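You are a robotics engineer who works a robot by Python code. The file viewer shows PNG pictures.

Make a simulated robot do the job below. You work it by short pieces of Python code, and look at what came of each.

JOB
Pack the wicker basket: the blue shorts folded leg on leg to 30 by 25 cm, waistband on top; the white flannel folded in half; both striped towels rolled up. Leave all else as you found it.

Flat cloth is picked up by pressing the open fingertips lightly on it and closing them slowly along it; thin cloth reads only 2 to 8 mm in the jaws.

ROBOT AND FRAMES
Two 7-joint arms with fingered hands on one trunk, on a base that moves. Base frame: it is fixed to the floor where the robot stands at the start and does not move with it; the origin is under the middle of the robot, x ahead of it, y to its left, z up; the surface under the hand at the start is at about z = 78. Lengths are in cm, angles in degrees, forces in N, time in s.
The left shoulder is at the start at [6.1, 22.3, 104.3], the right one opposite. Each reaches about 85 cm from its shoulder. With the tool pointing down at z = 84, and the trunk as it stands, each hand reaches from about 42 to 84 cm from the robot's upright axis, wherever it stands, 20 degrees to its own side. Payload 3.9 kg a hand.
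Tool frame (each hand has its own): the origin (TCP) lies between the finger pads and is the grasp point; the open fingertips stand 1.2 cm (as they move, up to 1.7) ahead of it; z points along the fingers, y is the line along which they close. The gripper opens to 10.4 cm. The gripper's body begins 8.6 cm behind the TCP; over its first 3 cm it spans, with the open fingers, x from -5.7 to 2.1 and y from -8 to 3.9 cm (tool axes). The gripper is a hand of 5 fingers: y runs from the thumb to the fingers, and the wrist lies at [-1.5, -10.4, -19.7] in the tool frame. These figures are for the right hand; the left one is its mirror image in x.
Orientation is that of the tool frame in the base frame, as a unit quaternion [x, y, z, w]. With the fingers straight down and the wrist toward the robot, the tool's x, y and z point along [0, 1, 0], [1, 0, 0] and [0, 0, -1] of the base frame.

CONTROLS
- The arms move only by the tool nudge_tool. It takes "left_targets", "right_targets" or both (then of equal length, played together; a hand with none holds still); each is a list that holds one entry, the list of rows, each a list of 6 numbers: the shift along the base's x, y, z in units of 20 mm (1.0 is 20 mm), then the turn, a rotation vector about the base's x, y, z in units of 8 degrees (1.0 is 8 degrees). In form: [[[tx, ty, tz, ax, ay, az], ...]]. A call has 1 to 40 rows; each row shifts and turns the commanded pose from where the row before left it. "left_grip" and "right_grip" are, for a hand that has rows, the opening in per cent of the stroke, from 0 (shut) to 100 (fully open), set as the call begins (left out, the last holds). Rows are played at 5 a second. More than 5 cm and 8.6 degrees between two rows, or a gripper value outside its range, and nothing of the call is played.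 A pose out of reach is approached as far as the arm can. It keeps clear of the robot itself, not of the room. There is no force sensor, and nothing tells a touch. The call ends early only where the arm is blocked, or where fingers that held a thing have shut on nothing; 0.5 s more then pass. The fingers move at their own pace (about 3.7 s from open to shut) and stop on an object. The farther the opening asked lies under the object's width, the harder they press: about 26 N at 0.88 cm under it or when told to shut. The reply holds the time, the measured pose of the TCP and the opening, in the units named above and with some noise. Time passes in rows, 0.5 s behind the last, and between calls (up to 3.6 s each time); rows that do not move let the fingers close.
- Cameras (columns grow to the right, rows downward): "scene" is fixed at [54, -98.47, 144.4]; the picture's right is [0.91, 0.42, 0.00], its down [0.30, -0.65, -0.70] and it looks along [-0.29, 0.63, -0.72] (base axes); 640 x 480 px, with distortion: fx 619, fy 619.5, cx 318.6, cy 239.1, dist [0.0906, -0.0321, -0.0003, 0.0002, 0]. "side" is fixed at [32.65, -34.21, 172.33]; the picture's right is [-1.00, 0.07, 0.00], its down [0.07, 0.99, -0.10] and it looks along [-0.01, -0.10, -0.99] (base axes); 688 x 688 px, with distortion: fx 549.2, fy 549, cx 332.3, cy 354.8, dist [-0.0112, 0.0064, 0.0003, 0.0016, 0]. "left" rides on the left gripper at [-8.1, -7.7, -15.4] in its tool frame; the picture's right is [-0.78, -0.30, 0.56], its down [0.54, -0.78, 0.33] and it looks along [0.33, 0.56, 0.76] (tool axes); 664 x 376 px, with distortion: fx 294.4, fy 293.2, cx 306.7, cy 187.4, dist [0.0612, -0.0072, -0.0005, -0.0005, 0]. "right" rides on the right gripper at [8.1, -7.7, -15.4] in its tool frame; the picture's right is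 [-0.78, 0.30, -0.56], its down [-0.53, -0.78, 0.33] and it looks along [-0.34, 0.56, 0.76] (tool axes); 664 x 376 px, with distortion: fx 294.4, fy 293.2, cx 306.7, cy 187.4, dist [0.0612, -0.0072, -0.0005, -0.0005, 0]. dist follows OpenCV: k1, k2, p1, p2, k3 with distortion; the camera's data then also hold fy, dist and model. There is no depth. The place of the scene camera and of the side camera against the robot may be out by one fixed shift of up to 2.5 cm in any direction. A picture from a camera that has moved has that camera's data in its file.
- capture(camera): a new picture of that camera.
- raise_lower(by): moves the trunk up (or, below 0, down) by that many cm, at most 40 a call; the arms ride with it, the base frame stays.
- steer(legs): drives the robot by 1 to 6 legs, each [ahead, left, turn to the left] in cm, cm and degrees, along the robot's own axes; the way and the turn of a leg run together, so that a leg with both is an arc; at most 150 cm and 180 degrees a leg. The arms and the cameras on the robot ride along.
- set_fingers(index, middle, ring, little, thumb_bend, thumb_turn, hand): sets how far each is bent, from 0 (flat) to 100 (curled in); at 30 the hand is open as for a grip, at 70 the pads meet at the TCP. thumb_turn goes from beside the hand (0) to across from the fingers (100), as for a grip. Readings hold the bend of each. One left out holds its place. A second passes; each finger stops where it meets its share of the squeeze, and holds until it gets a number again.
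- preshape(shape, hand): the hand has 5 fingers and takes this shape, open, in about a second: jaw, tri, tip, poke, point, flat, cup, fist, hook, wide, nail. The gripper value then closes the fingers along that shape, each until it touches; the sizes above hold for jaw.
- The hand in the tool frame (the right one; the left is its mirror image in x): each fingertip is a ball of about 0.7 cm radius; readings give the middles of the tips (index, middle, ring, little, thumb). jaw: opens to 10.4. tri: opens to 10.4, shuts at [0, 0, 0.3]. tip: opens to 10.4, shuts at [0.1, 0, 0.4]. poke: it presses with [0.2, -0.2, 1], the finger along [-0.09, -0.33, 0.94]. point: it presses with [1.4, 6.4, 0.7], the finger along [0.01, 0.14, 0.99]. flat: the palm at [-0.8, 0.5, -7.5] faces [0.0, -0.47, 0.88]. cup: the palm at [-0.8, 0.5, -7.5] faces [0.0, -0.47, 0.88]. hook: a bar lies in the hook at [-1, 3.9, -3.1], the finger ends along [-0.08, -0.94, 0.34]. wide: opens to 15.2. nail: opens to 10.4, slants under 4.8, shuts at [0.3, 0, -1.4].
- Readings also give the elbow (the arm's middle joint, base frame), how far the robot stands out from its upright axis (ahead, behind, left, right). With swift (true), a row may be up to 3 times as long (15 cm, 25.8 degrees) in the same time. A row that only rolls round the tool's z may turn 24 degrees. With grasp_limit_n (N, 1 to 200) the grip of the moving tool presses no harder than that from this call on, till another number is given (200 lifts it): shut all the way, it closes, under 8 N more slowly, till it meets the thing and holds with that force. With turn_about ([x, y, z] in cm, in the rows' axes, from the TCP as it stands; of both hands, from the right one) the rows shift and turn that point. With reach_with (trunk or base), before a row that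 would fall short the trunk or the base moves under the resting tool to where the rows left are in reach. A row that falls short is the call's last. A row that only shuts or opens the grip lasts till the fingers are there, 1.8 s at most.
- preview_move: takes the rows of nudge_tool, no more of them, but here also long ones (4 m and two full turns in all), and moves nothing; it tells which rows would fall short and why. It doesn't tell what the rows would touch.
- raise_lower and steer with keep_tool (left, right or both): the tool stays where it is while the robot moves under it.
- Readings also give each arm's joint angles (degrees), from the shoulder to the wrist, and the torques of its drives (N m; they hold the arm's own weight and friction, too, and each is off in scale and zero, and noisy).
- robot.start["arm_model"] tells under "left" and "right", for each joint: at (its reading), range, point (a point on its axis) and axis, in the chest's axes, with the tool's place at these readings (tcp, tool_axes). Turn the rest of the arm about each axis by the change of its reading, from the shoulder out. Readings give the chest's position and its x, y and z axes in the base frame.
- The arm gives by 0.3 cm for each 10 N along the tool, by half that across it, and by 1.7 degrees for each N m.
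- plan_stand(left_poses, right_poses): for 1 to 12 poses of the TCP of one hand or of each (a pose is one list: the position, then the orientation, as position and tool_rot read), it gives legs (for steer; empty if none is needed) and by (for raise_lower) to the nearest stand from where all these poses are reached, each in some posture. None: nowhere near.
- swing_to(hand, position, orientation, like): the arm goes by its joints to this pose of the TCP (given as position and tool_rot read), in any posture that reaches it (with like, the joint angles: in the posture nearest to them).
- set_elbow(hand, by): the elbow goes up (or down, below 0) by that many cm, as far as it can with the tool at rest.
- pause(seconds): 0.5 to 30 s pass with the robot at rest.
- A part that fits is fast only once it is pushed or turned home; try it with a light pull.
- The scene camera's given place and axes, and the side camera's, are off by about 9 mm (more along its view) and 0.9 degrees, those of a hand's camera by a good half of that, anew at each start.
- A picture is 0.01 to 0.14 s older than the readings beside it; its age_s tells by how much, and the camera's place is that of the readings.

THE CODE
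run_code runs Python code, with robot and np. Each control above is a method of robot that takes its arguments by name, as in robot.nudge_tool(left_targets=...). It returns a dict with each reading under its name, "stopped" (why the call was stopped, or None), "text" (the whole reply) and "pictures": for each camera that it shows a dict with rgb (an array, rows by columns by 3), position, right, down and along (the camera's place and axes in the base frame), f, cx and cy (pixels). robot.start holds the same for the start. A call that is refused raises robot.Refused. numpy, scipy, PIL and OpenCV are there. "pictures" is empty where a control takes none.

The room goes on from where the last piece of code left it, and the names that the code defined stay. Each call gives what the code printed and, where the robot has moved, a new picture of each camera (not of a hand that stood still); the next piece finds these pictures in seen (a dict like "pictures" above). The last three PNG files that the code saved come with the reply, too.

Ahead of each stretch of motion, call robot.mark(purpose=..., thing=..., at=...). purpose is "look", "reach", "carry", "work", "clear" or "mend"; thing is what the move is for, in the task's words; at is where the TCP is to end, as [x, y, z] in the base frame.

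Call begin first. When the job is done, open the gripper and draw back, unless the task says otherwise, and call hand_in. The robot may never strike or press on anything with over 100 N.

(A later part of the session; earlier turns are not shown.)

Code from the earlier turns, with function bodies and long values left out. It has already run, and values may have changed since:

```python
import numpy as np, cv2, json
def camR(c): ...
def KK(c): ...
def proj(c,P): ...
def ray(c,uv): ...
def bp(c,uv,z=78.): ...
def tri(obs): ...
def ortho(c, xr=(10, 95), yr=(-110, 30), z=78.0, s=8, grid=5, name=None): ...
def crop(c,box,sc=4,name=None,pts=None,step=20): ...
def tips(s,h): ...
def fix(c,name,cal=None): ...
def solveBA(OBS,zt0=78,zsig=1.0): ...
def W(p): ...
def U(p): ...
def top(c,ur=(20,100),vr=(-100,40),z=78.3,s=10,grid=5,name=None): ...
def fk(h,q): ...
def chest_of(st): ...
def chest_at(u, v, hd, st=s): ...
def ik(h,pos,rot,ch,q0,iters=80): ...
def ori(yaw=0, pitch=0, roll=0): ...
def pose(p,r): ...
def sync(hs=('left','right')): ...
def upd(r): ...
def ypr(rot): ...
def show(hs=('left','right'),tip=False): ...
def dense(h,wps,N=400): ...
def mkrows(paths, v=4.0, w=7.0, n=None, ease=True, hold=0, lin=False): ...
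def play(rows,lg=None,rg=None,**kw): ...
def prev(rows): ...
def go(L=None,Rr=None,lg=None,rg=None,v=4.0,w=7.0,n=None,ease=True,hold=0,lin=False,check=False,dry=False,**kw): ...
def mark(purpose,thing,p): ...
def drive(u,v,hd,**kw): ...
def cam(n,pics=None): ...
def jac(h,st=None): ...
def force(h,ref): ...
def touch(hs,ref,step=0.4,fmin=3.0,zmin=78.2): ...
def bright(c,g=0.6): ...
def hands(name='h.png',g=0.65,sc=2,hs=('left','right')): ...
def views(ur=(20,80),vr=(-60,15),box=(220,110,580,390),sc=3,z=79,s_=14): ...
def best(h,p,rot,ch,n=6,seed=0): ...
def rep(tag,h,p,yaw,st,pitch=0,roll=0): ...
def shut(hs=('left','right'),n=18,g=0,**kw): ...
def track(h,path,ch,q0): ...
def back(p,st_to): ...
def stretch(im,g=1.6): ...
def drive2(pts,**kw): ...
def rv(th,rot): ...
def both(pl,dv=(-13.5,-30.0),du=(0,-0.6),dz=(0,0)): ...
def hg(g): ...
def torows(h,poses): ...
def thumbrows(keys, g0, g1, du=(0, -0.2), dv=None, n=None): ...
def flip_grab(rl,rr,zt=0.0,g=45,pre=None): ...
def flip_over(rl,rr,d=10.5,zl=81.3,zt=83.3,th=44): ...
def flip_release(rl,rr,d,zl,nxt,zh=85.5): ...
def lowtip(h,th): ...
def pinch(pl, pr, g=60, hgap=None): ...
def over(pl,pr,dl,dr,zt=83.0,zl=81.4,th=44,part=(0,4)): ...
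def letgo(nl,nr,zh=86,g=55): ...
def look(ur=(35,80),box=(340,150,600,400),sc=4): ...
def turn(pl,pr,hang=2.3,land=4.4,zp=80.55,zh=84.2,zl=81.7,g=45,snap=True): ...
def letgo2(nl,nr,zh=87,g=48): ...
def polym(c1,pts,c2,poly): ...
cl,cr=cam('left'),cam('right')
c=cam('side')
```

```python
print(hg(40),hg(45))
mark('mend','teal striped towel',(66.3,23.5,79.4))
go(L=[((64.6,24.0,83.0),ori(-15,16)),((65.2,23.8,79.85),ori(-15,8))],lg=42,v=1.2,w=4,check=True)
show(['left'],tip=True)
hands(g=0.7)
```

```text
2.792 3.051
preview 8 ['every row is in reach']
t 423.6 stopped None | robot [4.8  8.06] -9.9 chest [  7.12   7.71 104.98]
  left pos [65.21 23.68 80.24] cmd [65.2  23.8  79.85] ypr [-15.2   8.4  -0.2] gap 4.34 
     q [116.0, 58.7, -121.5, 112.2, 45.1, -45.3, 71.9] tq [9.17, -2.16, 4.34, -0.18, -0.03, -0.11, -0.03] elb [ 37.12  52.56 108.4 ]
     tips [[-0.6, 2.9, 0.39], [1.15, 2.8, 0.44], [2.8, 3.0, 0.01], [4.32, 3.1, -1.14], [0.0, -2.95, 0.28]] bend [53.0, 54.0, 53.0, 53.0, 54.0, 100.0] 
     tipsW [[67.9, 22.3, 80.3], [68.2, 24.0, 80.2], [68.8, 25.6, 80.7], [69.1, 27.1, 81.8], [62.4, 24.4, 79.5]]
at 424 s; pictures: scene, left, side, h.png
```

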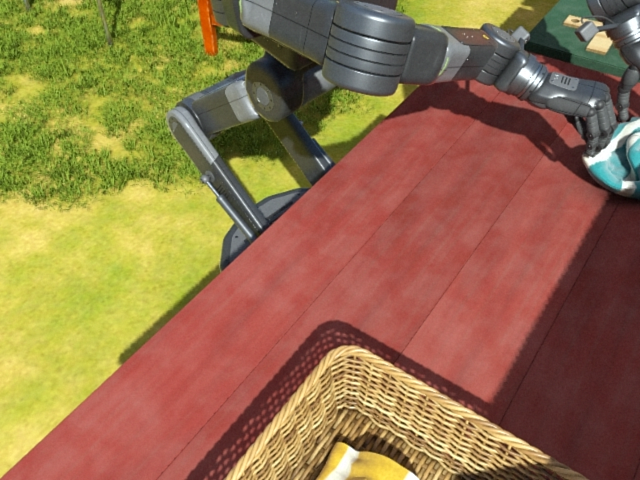

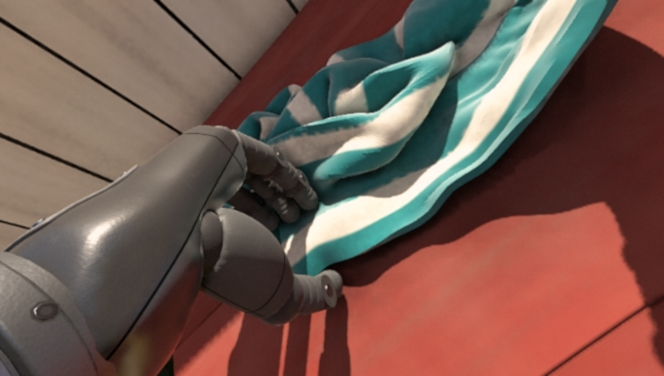

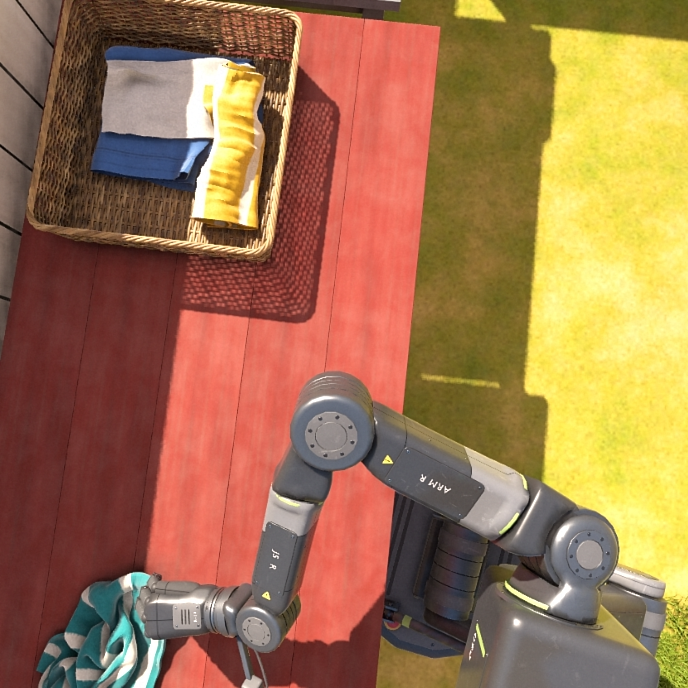

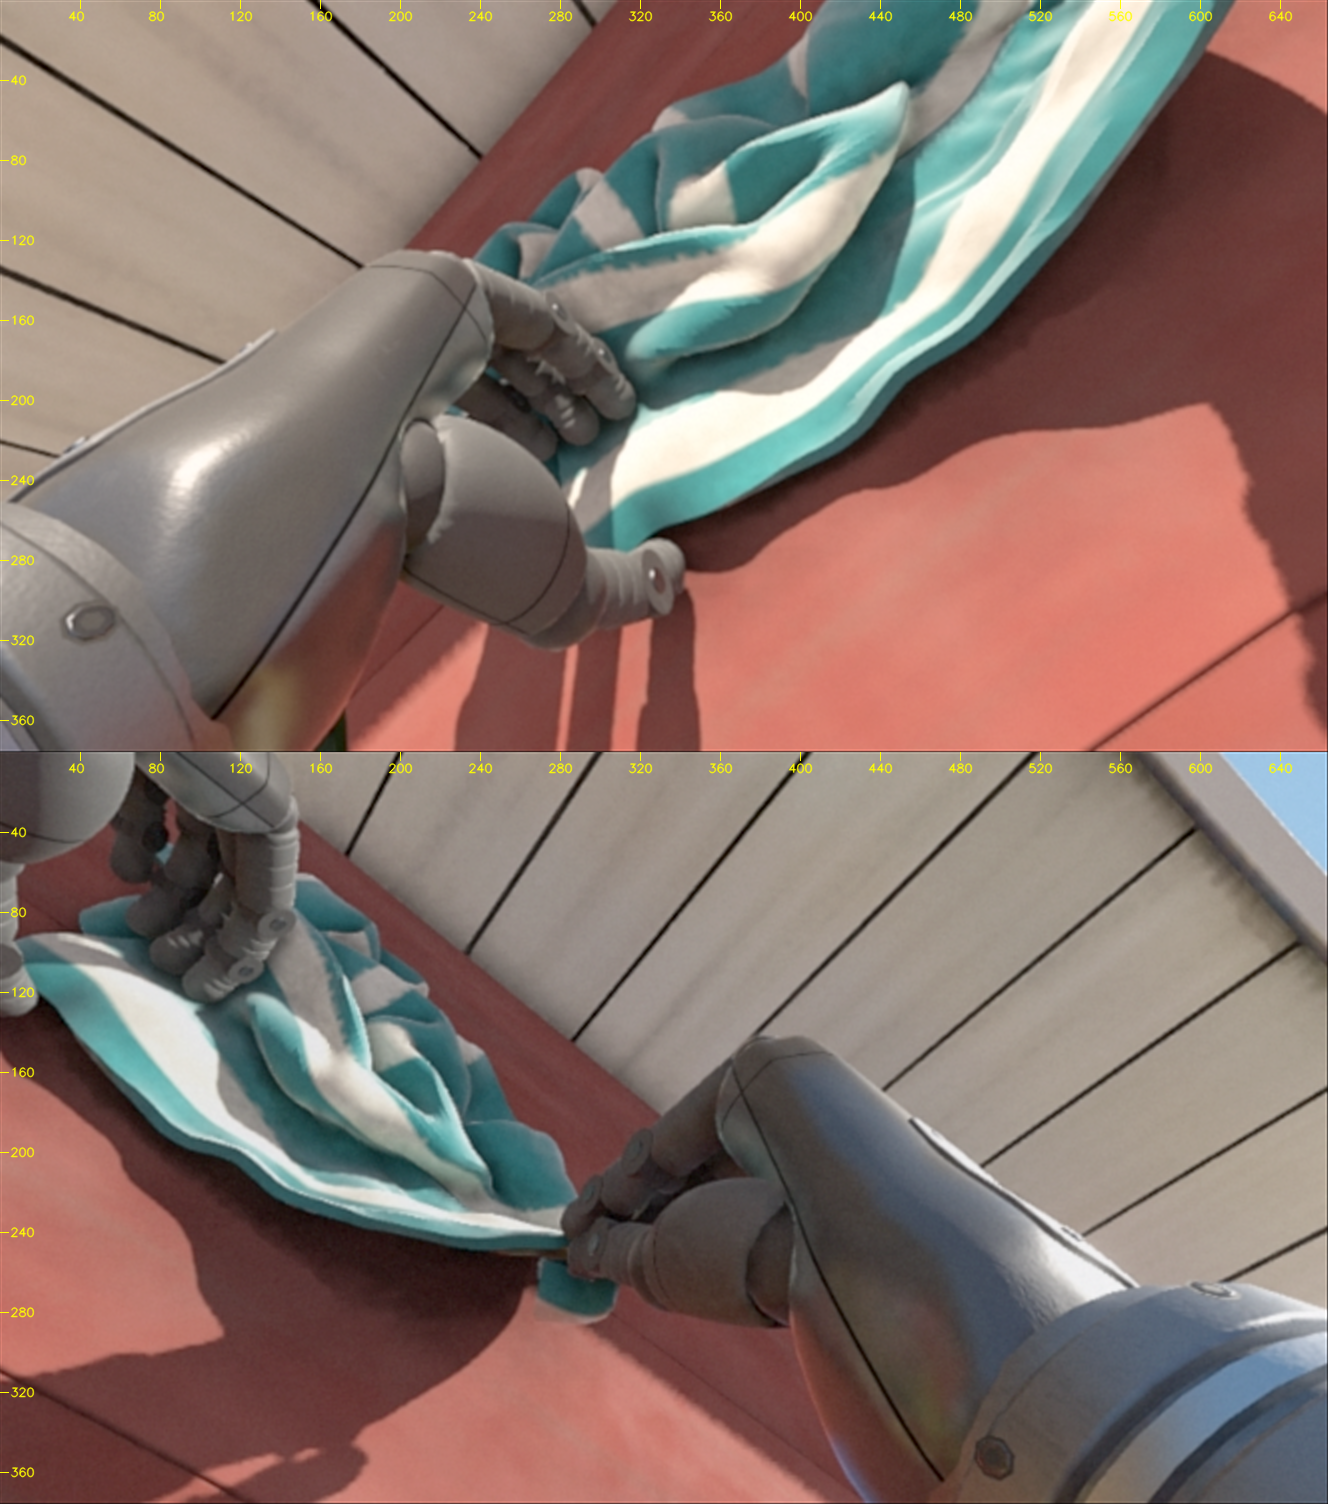

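```python
pts=[(65.4,23.75,79.85,13),(65.6,23.7,79.9,18),(65.9,23.6,79.95,23),(66.25,23.5,79.95,28),(66.5,23.45,79.9,32),(66.75,23.4,79.85,34),(66.85,23.4,79.95,34),(66.9,23.4,80.15,34)]
go(L=[((u,v,z),ori(-15,p)) for u,v,z,p in pts],lg=0,n=9,ease=False,hold=2,check=True)
show(['left'],tip=True)
mark('carry','teal striped towel',(63.0,24.0,86.0))
go(L=[((65.5,23.6,83),ori(-15,32)),((63,24,86),ori(-15,30))],v=2,check=True)
show(['left'],tip=True)
hands(g=0.7)
```

```text
preview 11 ['every row is in reach']
t 426.4 stopped None | robot [4.81 8.06] -9.9 chest [  7.23   7.75 104.96]
  left pos [66.87 23.41 80.18] cmd [66.9  23.4  80.15] ypr [-15.1  33.8  -0.2] gap 0.22 
     q [95.4, 64.8, -111.0, 117.9, -7.3, -47.7, 101.7] tq [9.55, 0.25, 6.3, 1.62, -0.57, -0.05, 0.04] elb [ 35.    54.72 102.3 ]
     tips [[-0.83, 0.84, 0.38], [1.06, 0.8, 0.43], [2.82, 0.19, 0.0], [4.26, 0.38, -1.17], [-0.19, -0.85, 0.25]] bend [68.0, 69.0, 71.0, 71.0, 68.0, 100.0] 
     tipsW [[67.5, 22.4, 80.3], [68.0, 24.2, 80.3], [67.8, 26.1, 80.3], [67.7, 27.6, 81.3], [66.3, 23.4, 79.5]]
preview 5 ['every row is in reach']
t 428.1 stopped None | robot [4.81 8.06] -9.9 chest [  7.27   7.74 104.94]
  left pos [63.03 23.92 85.96] cmd [63. 24. 86.] ypr [-14.9  30.1  -0.1] gap 0.06 
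     q [107.2, 71.0, -111.7, 128.9, 11.0, -51.3, 88.7] tq [9.52, -0.55, 7.01, 1.38, -0.92, 0.13, -0.02] elb [ 32.18  56.74 105.1 ]
     tips [[-0.88, 0.79, 0.36], [1.04, 0.69, 0.44], [2.77, 0.11, -0.02], [4.26, 0.38, -1.17], [-0.21, -0.69, 0.16]] bend [68.0, 70.0, 71.0, 71.0, 69.0, 100.0] 
     tipsW [[63.6, 22.8, 86.0], [64.1, 24.7, 85.9], [63.8, 26.6, 86.0], [63.9, 28.1, 87.2], [62.5, 23.8, 85.5]]
at 428 s; pictures: scene, left, side, h.png
```

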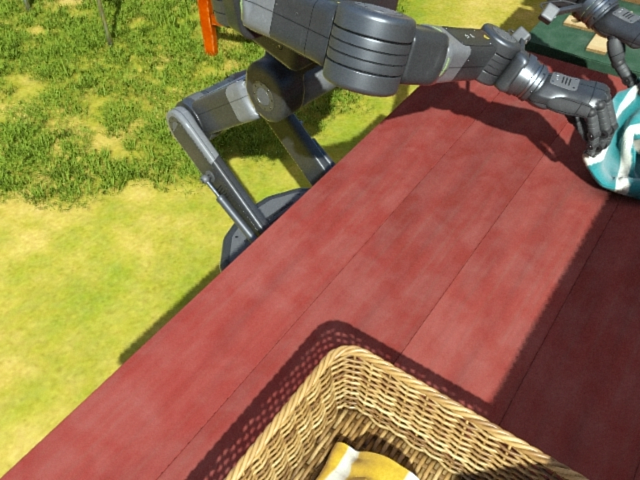

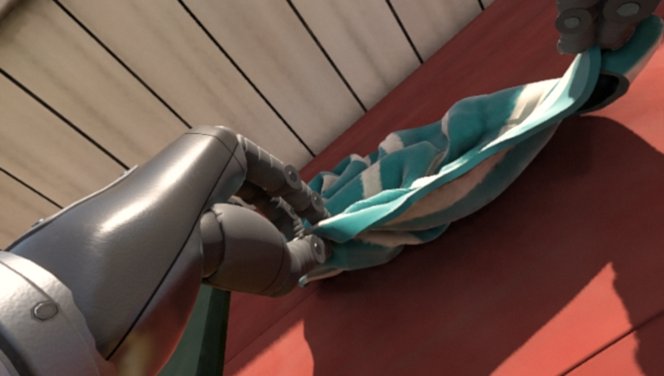

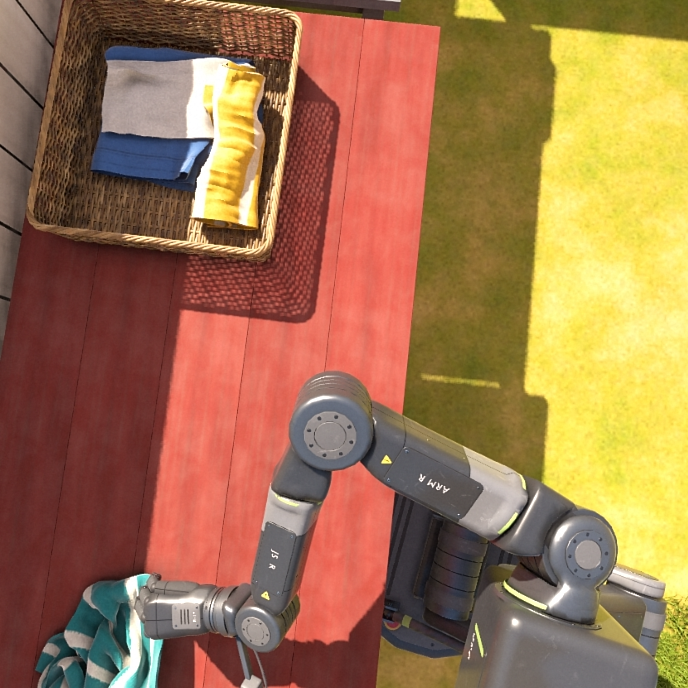

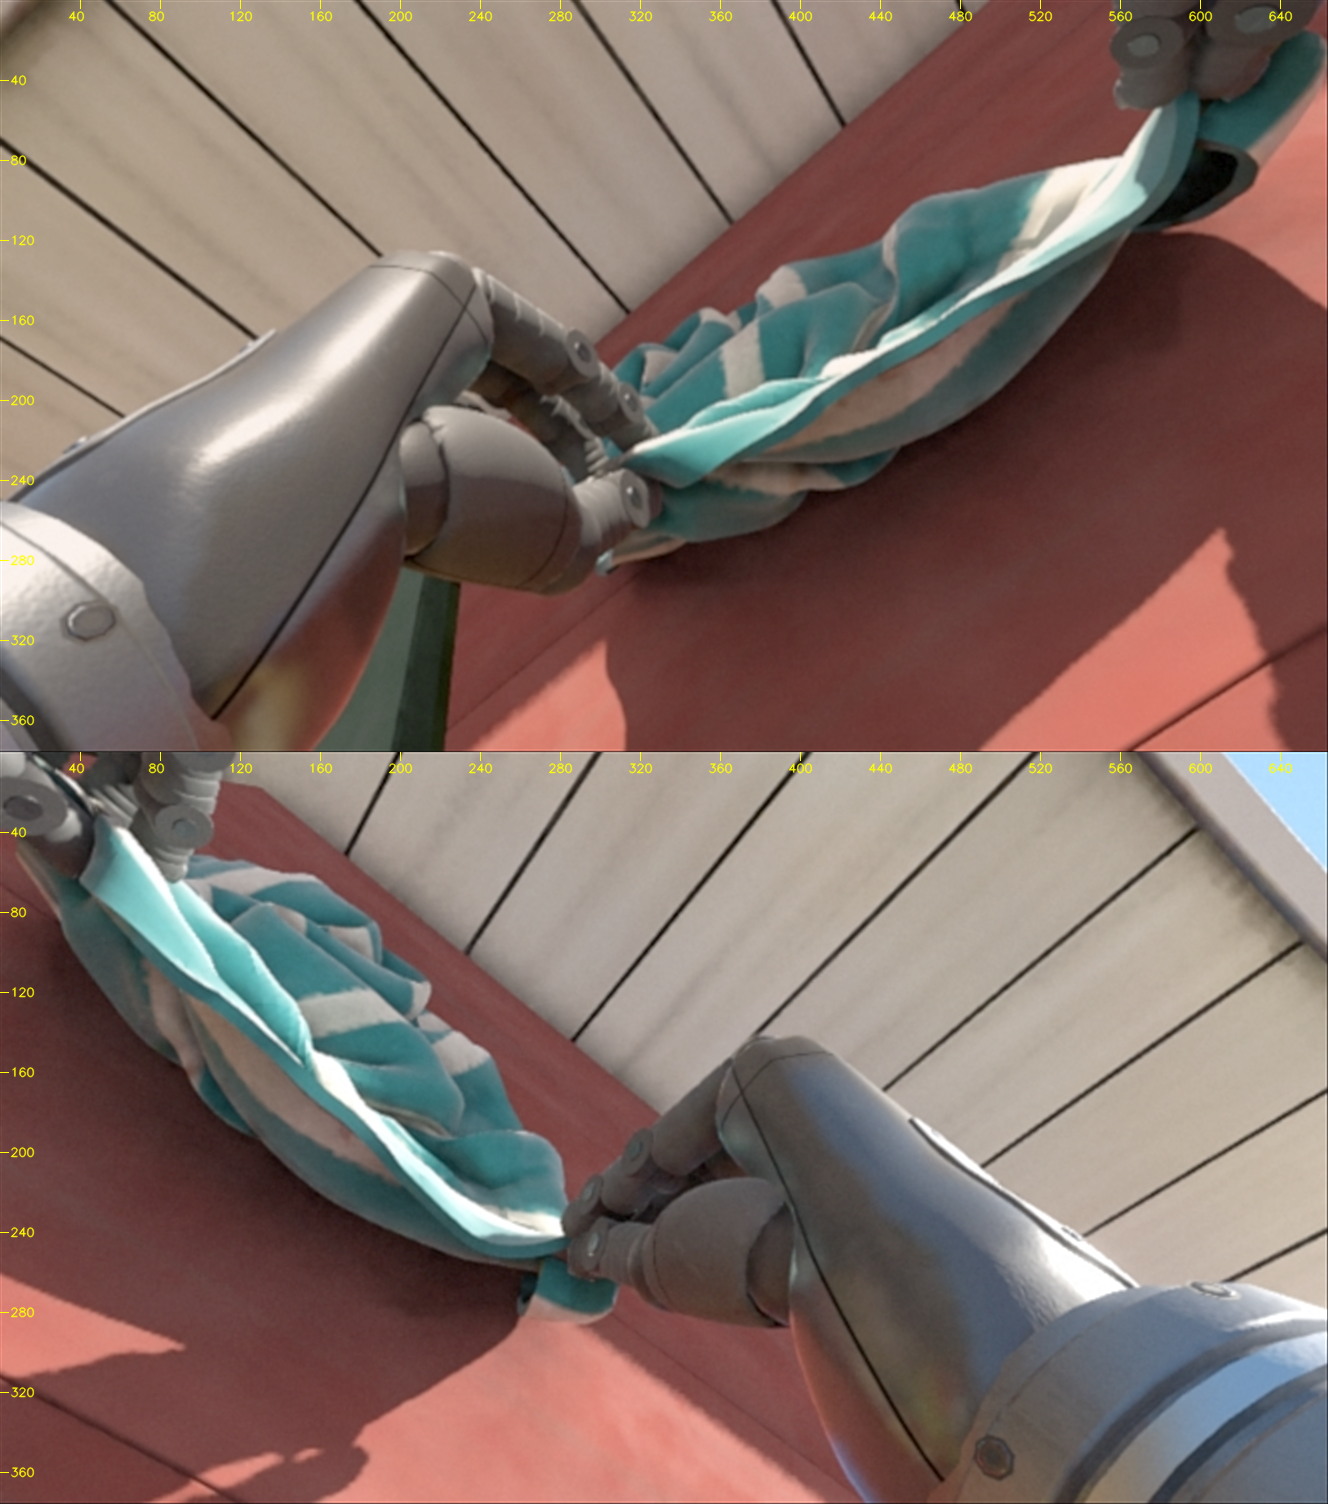

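```python
for yw in (15,22,30):
  for uu,zz in ((62,131),(64,134)):
    L=[((64.5,21.5,100),ori(-10-yw*0.6,30)),((uu+1.7,14,zz),ori(-10-yw,32))]
    Rr=[((62,2.2,100),ori(-10+yw*0.6+8,30)),((uu-1.7,-5.3,zz),ori(-10+yw,32))]
    print(yw,uu,zz,go(L=L,Rr=Rr,dry=True))
```

```text
preview 14 ['every row is in reach']
15 62 131 True
preview 15 ['every row is in reach']
15 64 134 True
preview 14 ['every row is in reach']
22 62 131 True
preview 15 ['every row is in reach']
22 64 134 True
preview 14 ['every row is in reach']
30 62 131 True
preview 15 ['every row is in reach']
30 64 134 True
at 428 s; pictures: scene, side
```

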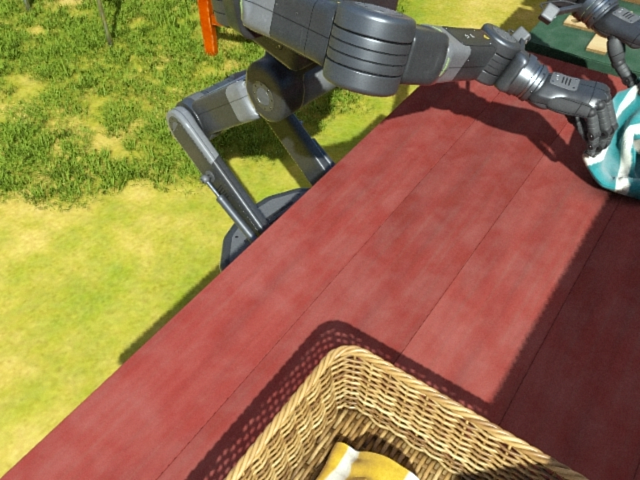

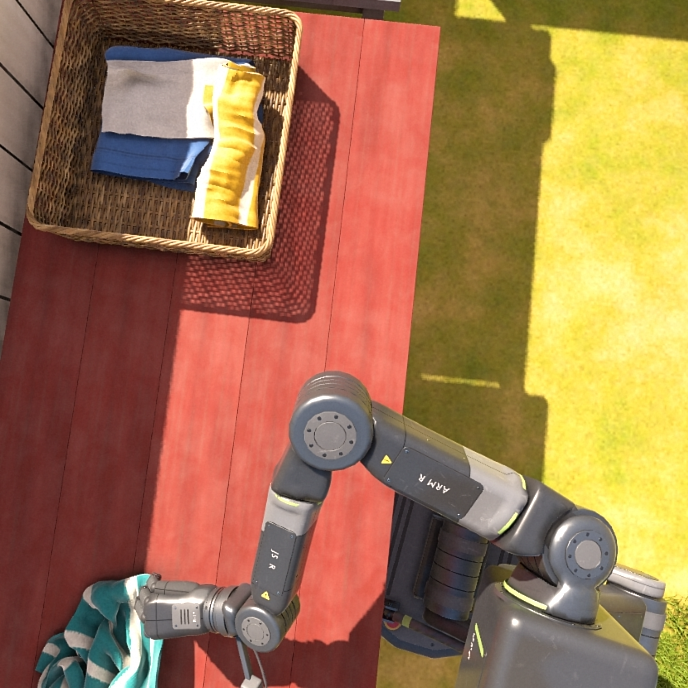

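```python
mark('carry','teal striped towel',(63,-2,134))
L=[((64.5,21.5,100),ori(-22,30)),((64.9,14.5,120),ori(-28,31)),((64.7,7.6,134),ori(-31,32))]
Rr=[((62.2,2.2,100),ori(9,30)),((61.9,-4.8,120),ori(10,31)),((61.3,-11.7,134),ori(11,32))]
go(L=L,Rr=Rr,v=3.0,check=True)
show(tip=True)
hands(g=0.7)
```

```text
preview 20 ['every row is in reach']
t 433.4 stopped None | robot [4.81 8.06] -9.9 chest [  7.23   7.58 104.98]
  left pos [ 64.71   7.43 133.99] cmd [ 64.7   7.6 134. ] ypr [-30.7  32.1   0. ] gap 0.0 
     q [150.1, 28.6, -91.0, 69.4, 94.3, -63.1, 29.0] tq [12.8, -1.38, 5.45, -2.61, -0.57, 1.11, 0.05] elb [ 35.99  39.34 127.1 ]
     tips [[-0.71, 0.78, 0.51], [1.04, 0.69, 0.44], [2.81, 0.07, 0.05], [4.29, 0.25, -1.2], [-0.21, -0.69, 0.16]] bend [67.0, 70.0, 72.0, 72.0, 69.0, 100.0] 
     tipsW [[65.2, 6.3, 134.0], [65.9, 7.9, 134.0], [66.2, 9.8, 134.0], [66.5, 11.3, 135.1], [64.2, 7.5, 133.5]]
  right pos [ 61.32 -11.74 133.96] cmd [ 61.3 -11.7 134. ] ypr [10.8 31.8  0.1] gap 0.0 
     q [149.5, 28.6, -89.7, 69.4, 93.4, -64.0, 29.2] tq [12.35, -1.67, 5.52, -1.4, -0.79, 0.68, 0.11] elb [ 23.77 -32.03 126.9 ]
     tips [[0.68, 0.44, 0.47], [-1.36, 0.25, 0.41], [-2.78, -0.01, 0.11], [-4.36, 0.12, -1.23], [-0.05, -0.38, 0.42]] bend [67.0, 70.0, 72.0, 72.0, 70.0, 100.0] 
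     tipsW [[61.8, -11.0, 133.8], [62.0, -13.0, 133.7], [61.9, -14.5, 133.9], [61.6, -16.1, 135.1], [61.2, -11.8, 133.4]]
at 434 s; pictures: scene, right, left, side, h.png
```

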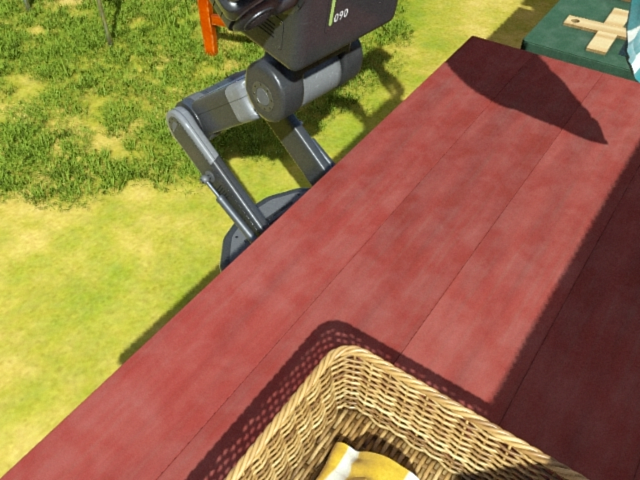

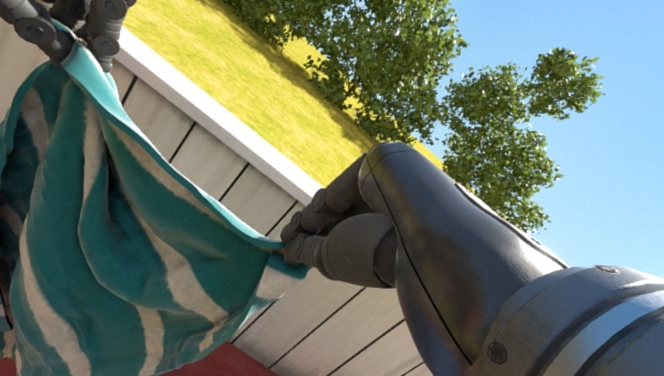

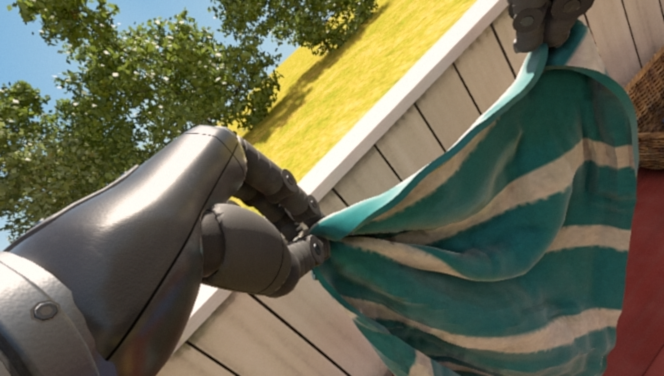

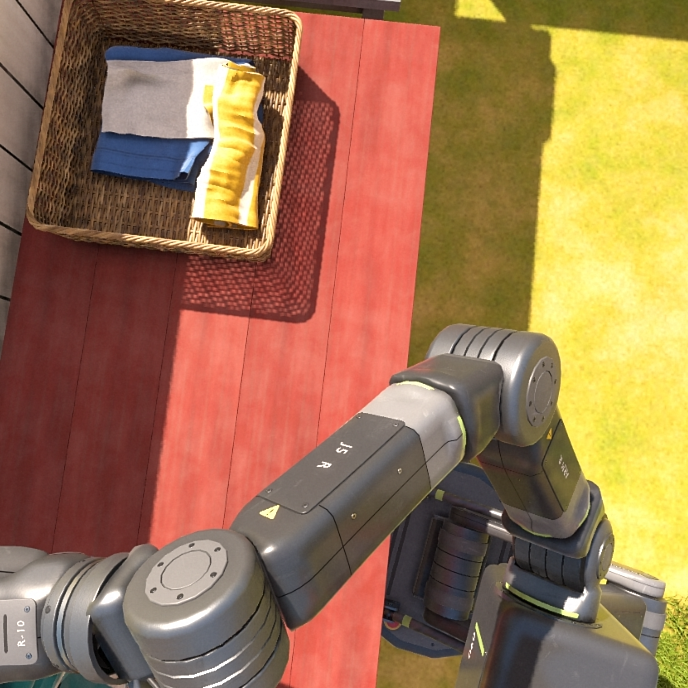

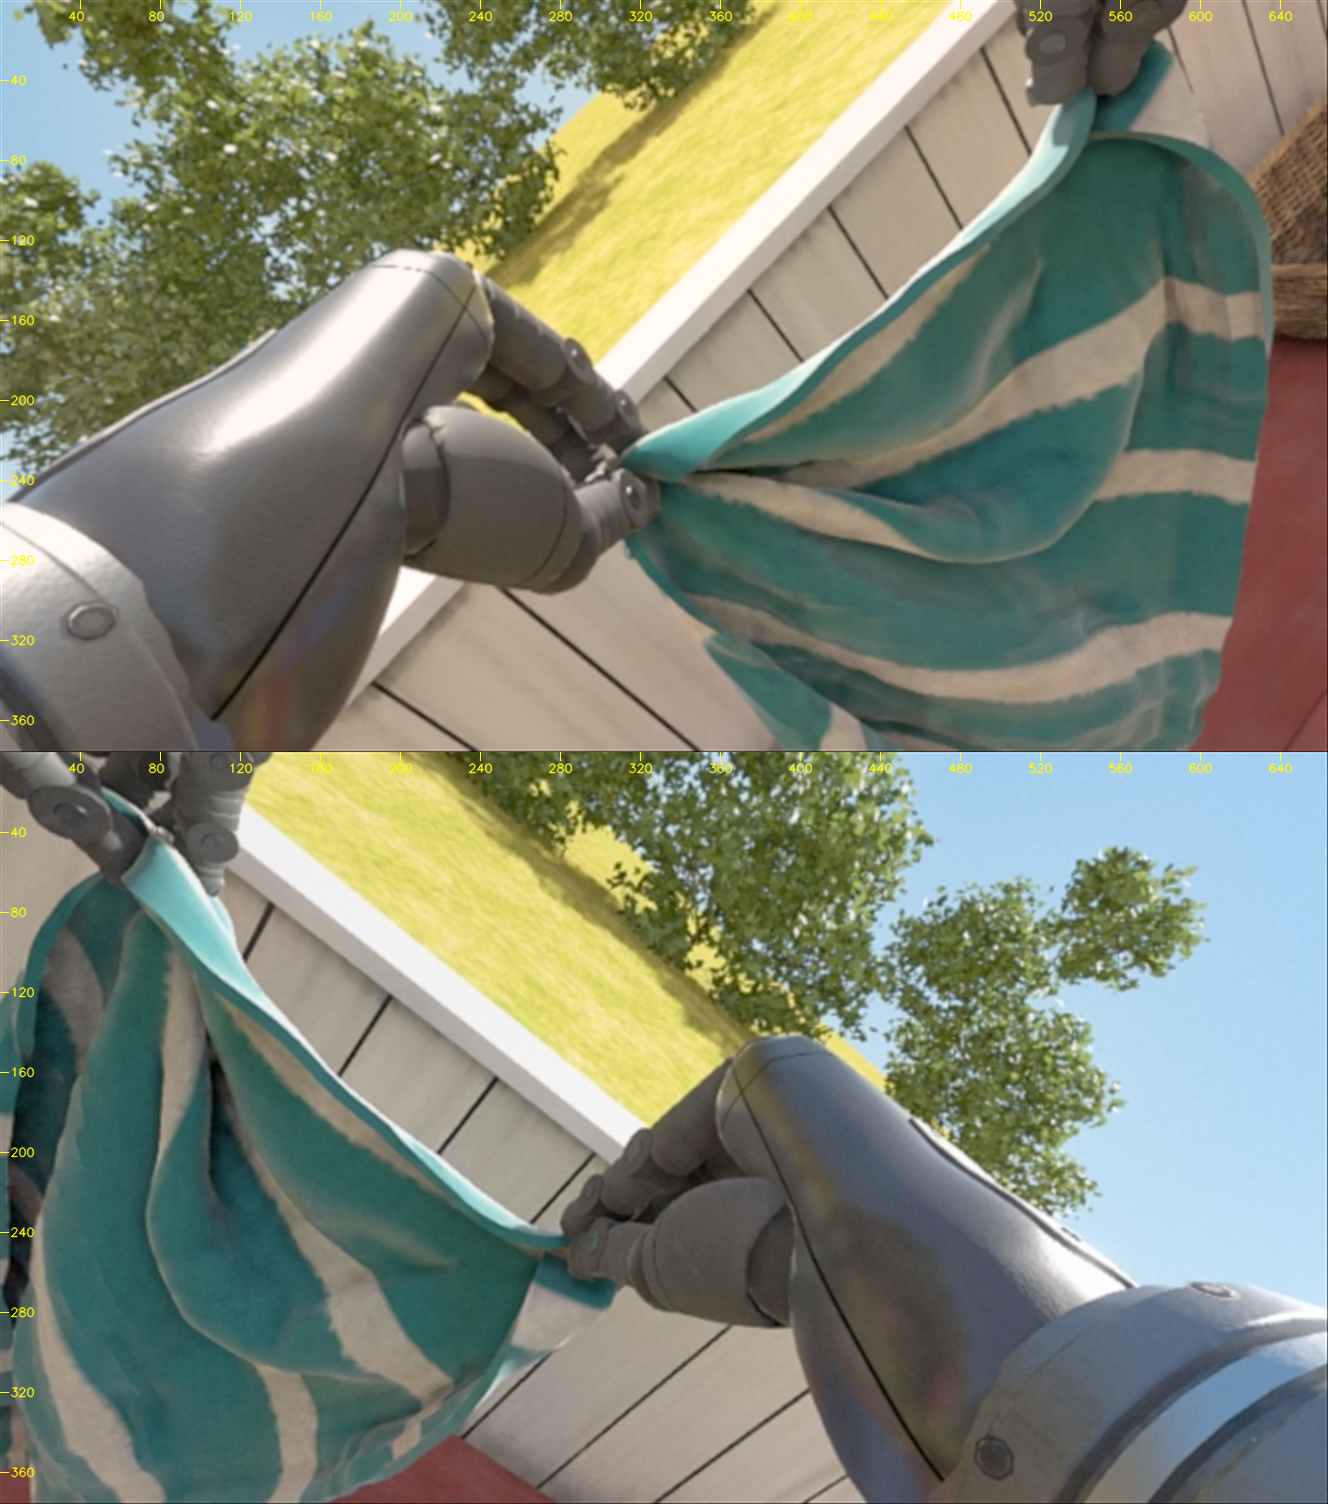

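```python
mark('carry','teal striped towel',(68,-22,134))
drive(10,-22,0)
show()
crop(bright(cam('scene'),0.8),(400,0,640,360),4,'c1.png')
hands(g=0.6)
```

```text
t 437.1 stopped None | robot [  9.83 -22.66] 0.3 chest [ 12.35 -22.49 104.98]
  left pos [ 68.97 -12.5  133.98] cmd [ 68.97 -12.5  133.98] ypr [-20.6  32.2  -0.1] gap 0.0 
     q [150.1, 28.6, -91.0, 69.4, 94.3, -63.1, 29.0] tq [12.86, -1.08, 5.46, -2.73, -0.54, 1.11, 0.04] elb [ 35.07  13.86 127.1 ]
  right pos [ 68.98 -31.97 134.02] cmd [ 68.98 -31.97 134.02] ypr [20.9 31.9  0.1] gap 0.0 
     q [149.5, 28.6, -89.7, 69.3, 93.4, -64.1, 29.2] tq [12.27, -1.6, 5.62, -1.54, -0.71, 0.7, 0.05] elb [ 35.67 -58.62 126.9 ]
at 438 s; pictures: scene, right, left, side, c1.png, h.png
```

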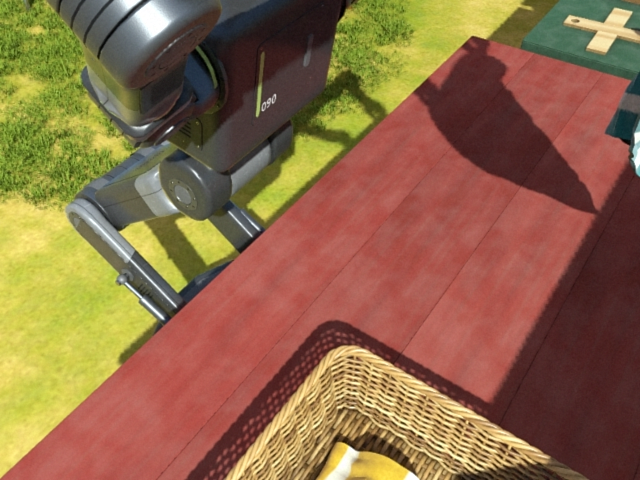

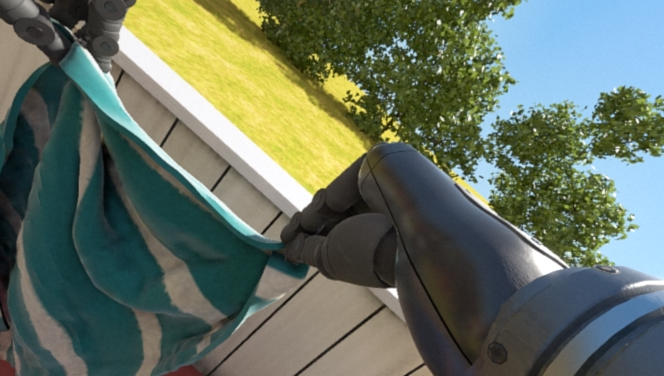

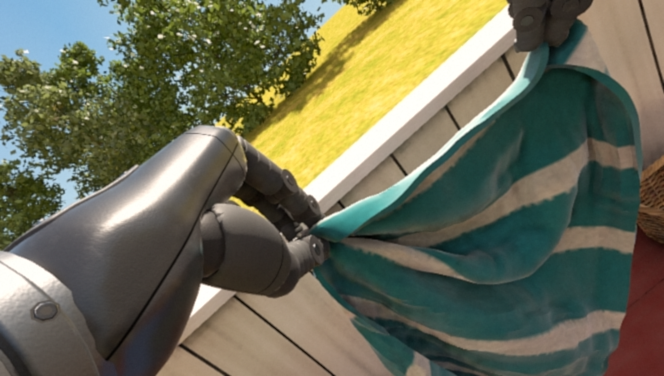

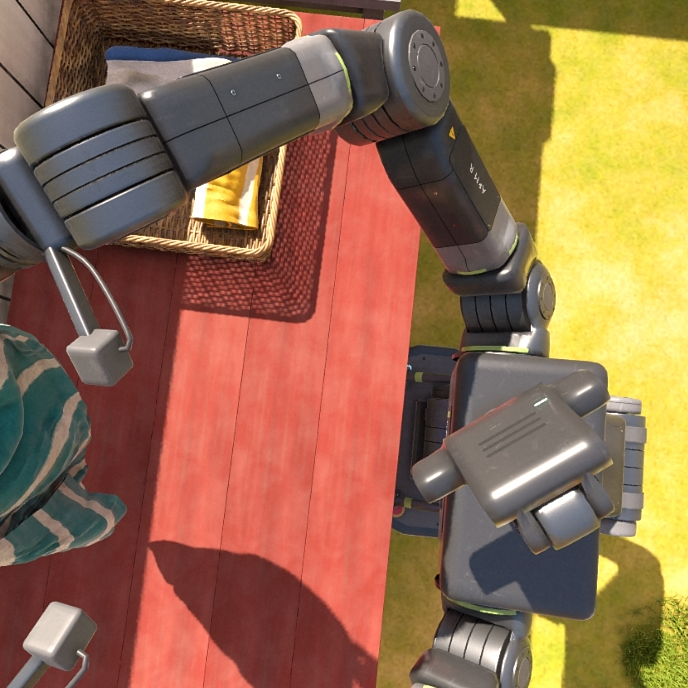

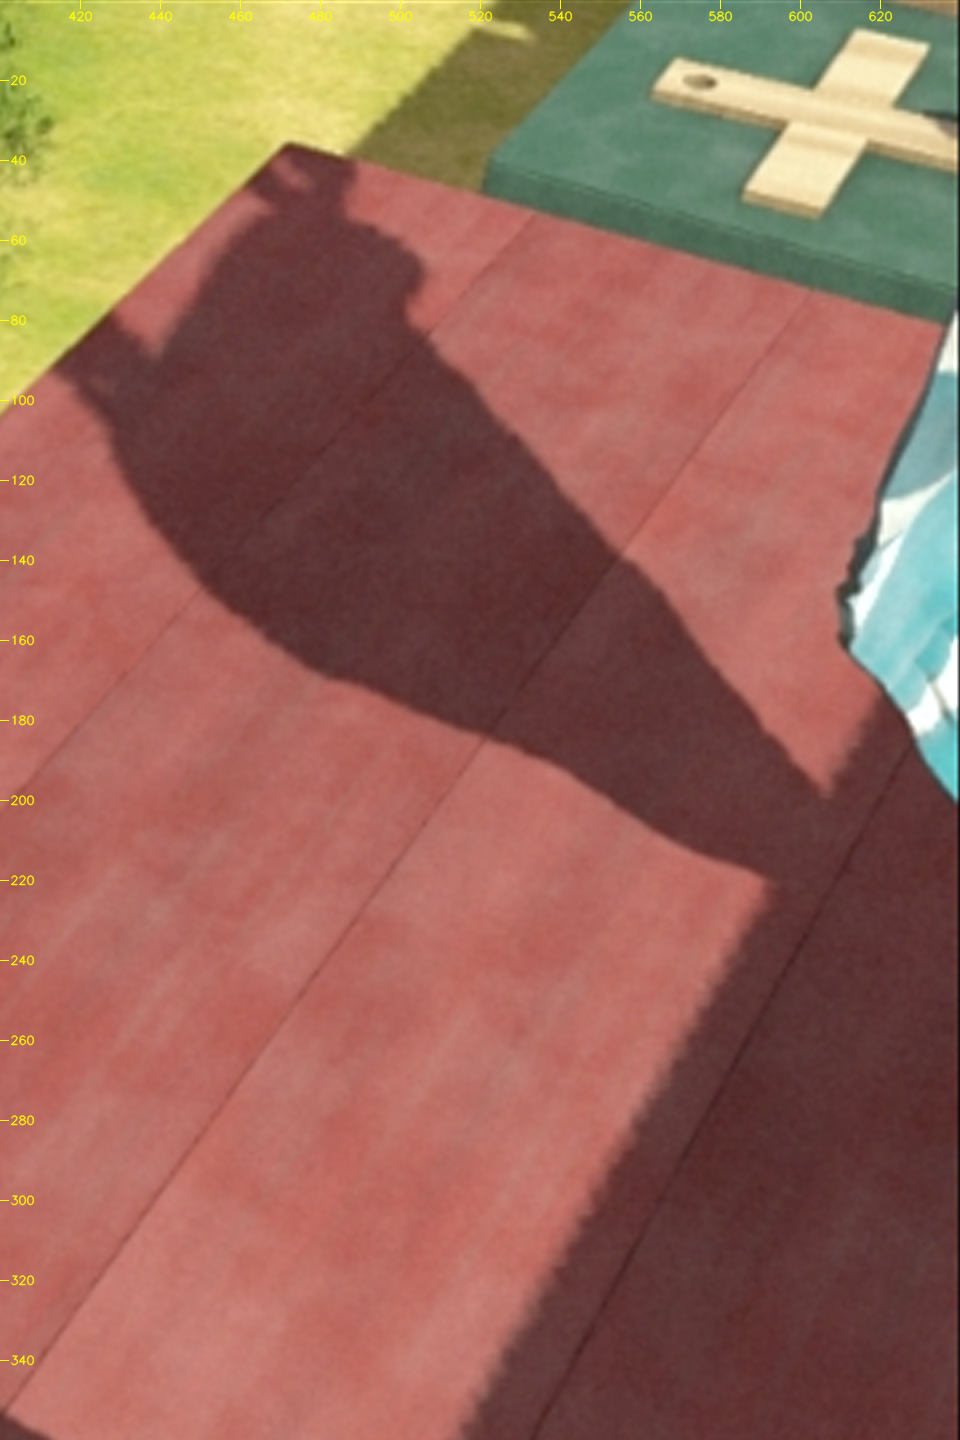

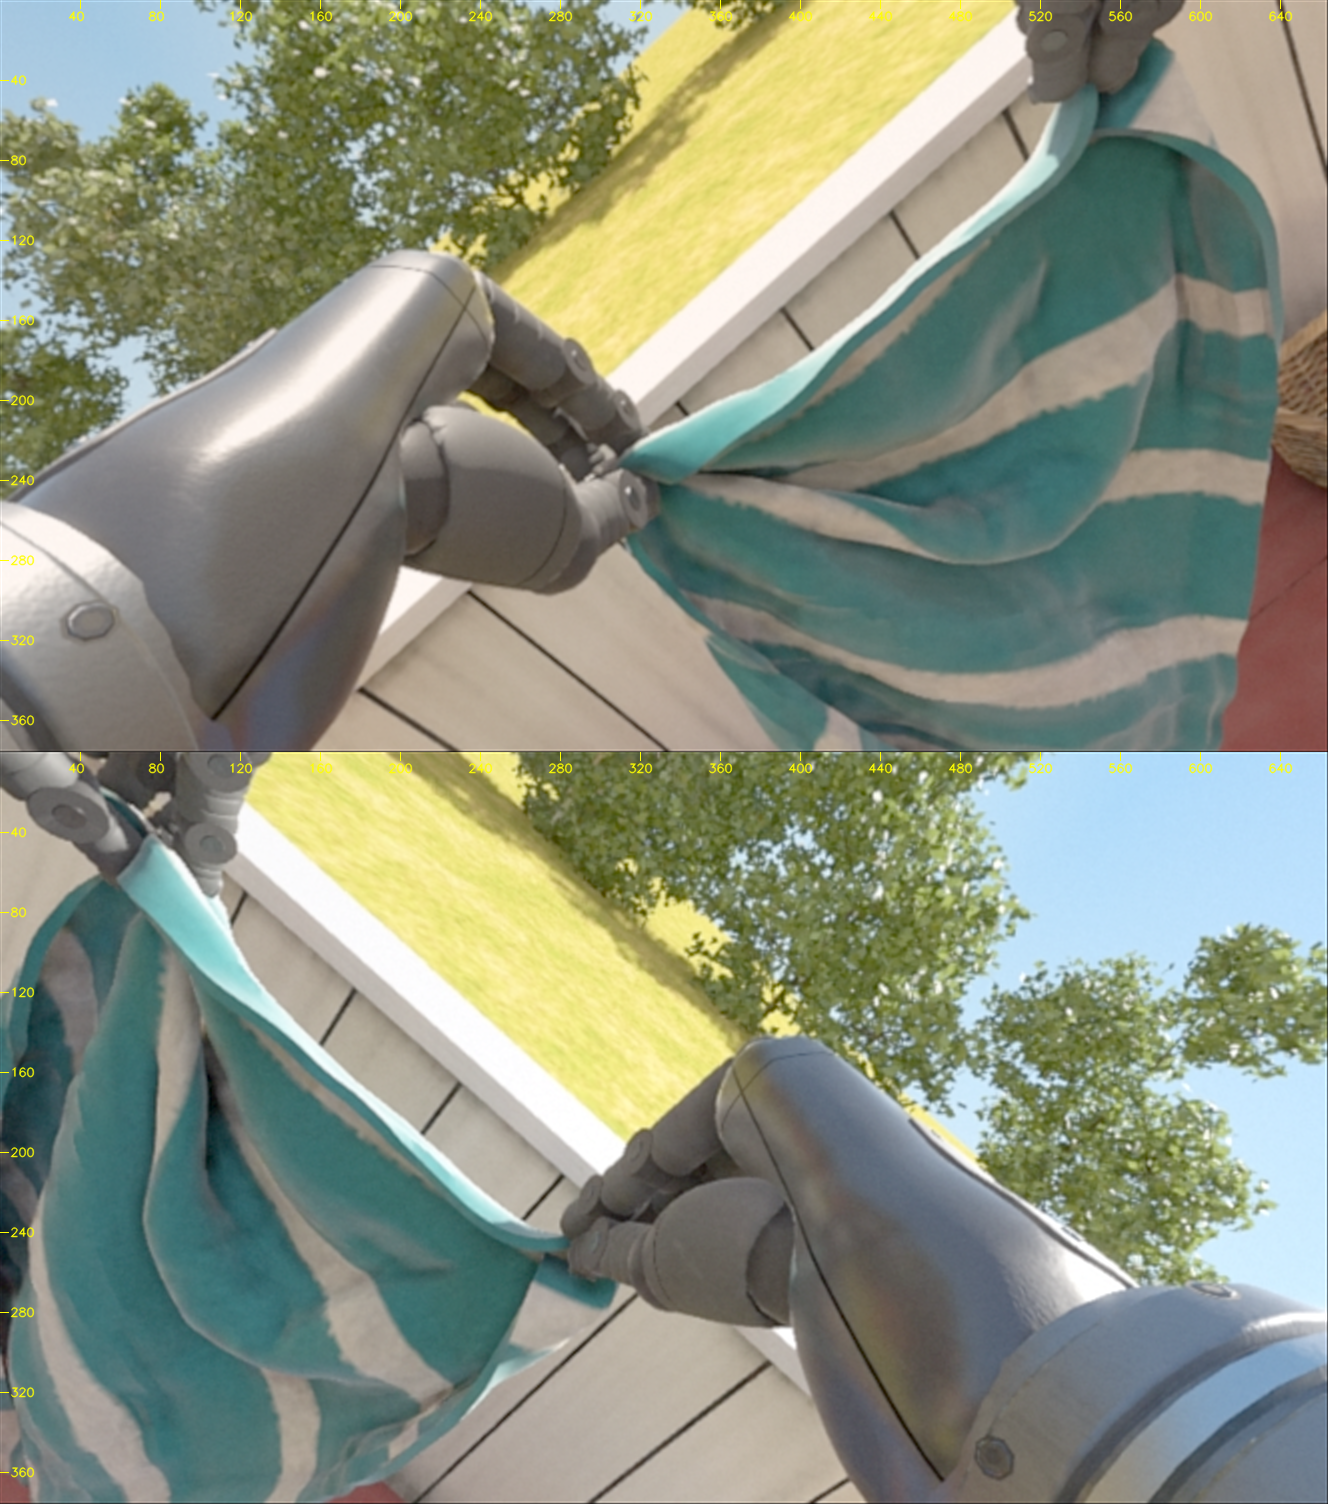

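```python
mark('mend','teal striped towel',(57,-12.5,80.6))
P=[(76,124,34),(78,112,36),(72,96,34),(63,85.5,33),(57,80.6,33)]
L=[((u,-12.4,z),ori(-20,p)) for u,z,p in P]
Rr=[((u,-32.0,z+d),ori(20,p)) for (u,z,p),d in zip(P,(0,0,0.5,1.5,2.5))]
go(L=L,Rr=Rr,v=3.2,check=True)
show(tip=True)
views((35,95),(-45,5),(400,130,640,400),4,79.5,14)
hands(g=0.65)
```

```text
preview 23 ['every row is in reach']
t 444.4 stopped None | robot [  9.83 -22.66] 0.3 chest [ 12.31 -22.51 104.98]
  left pos [ 56.95 -12.42  80.63] cmd [ 57.  -12.4  80.6] ypr [-20.   33.1   0.2] gap 0.0 
     q [88.3, 52.7, -109.1, 137.6, -10.4, -66.1, 95.9] tq [10.88, 1.67, 5.79, 2.59, -0.99, 0.01, 0.02] elb [36.62 24.82 99.3 ]
     tips [[-0.71, 0.78, 0.51], [1.04, 0.69, 0.44], [2.81, 0.07, 0.05], [4.29, 0.25, -1.2], [-0.07, -0.72, 0.23]] bend [67.0, 70.0, 72.0, 72.0, 69.0, 100.0] 
     tipsW [[57.6, -13.4, 80.6], [58.1, -11.7, 80.6], [58.0, -9.8, 80.6], [58.0, -8.2, 81.8], [56.5, -12.3, 80.0]]
  right pos [ 56.96 -32.08  83.14] cmd [ 57.  -32.   83.1] ypr [19.9 32.9 -0.2] gap 0.0 
     q [92.2, 52.7, -107.7, 140.0, -4.6, -68.2, 94.3] tq [10.51, 0.38, 6.49, 2.21, -1.31, -0.06, 0.03] elb [ 37.38 -69.6  100.8 ]
     tips [[0.68, 0.44, 0.47], [-1.36, 0.25, 0.41], [-2.78, -0.01, 0.11], [-4.36, 0.12, -1.23], [-0.05, -0.38, 0.42]] bend [67.0, 70.0, 72.0, 72.0, 70.0, 100.0] 
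     tipsW [[57.3, -31.2, 83.0], [57.8, -33.2, 82.9], [58.0, -34.7, 83.1], [57.9, -36.4, 84.3], [56.9, -32.2, 82.6]]
at 444 s; pictures: scene, right, left, side, c1.png, o1.png, h.png
```

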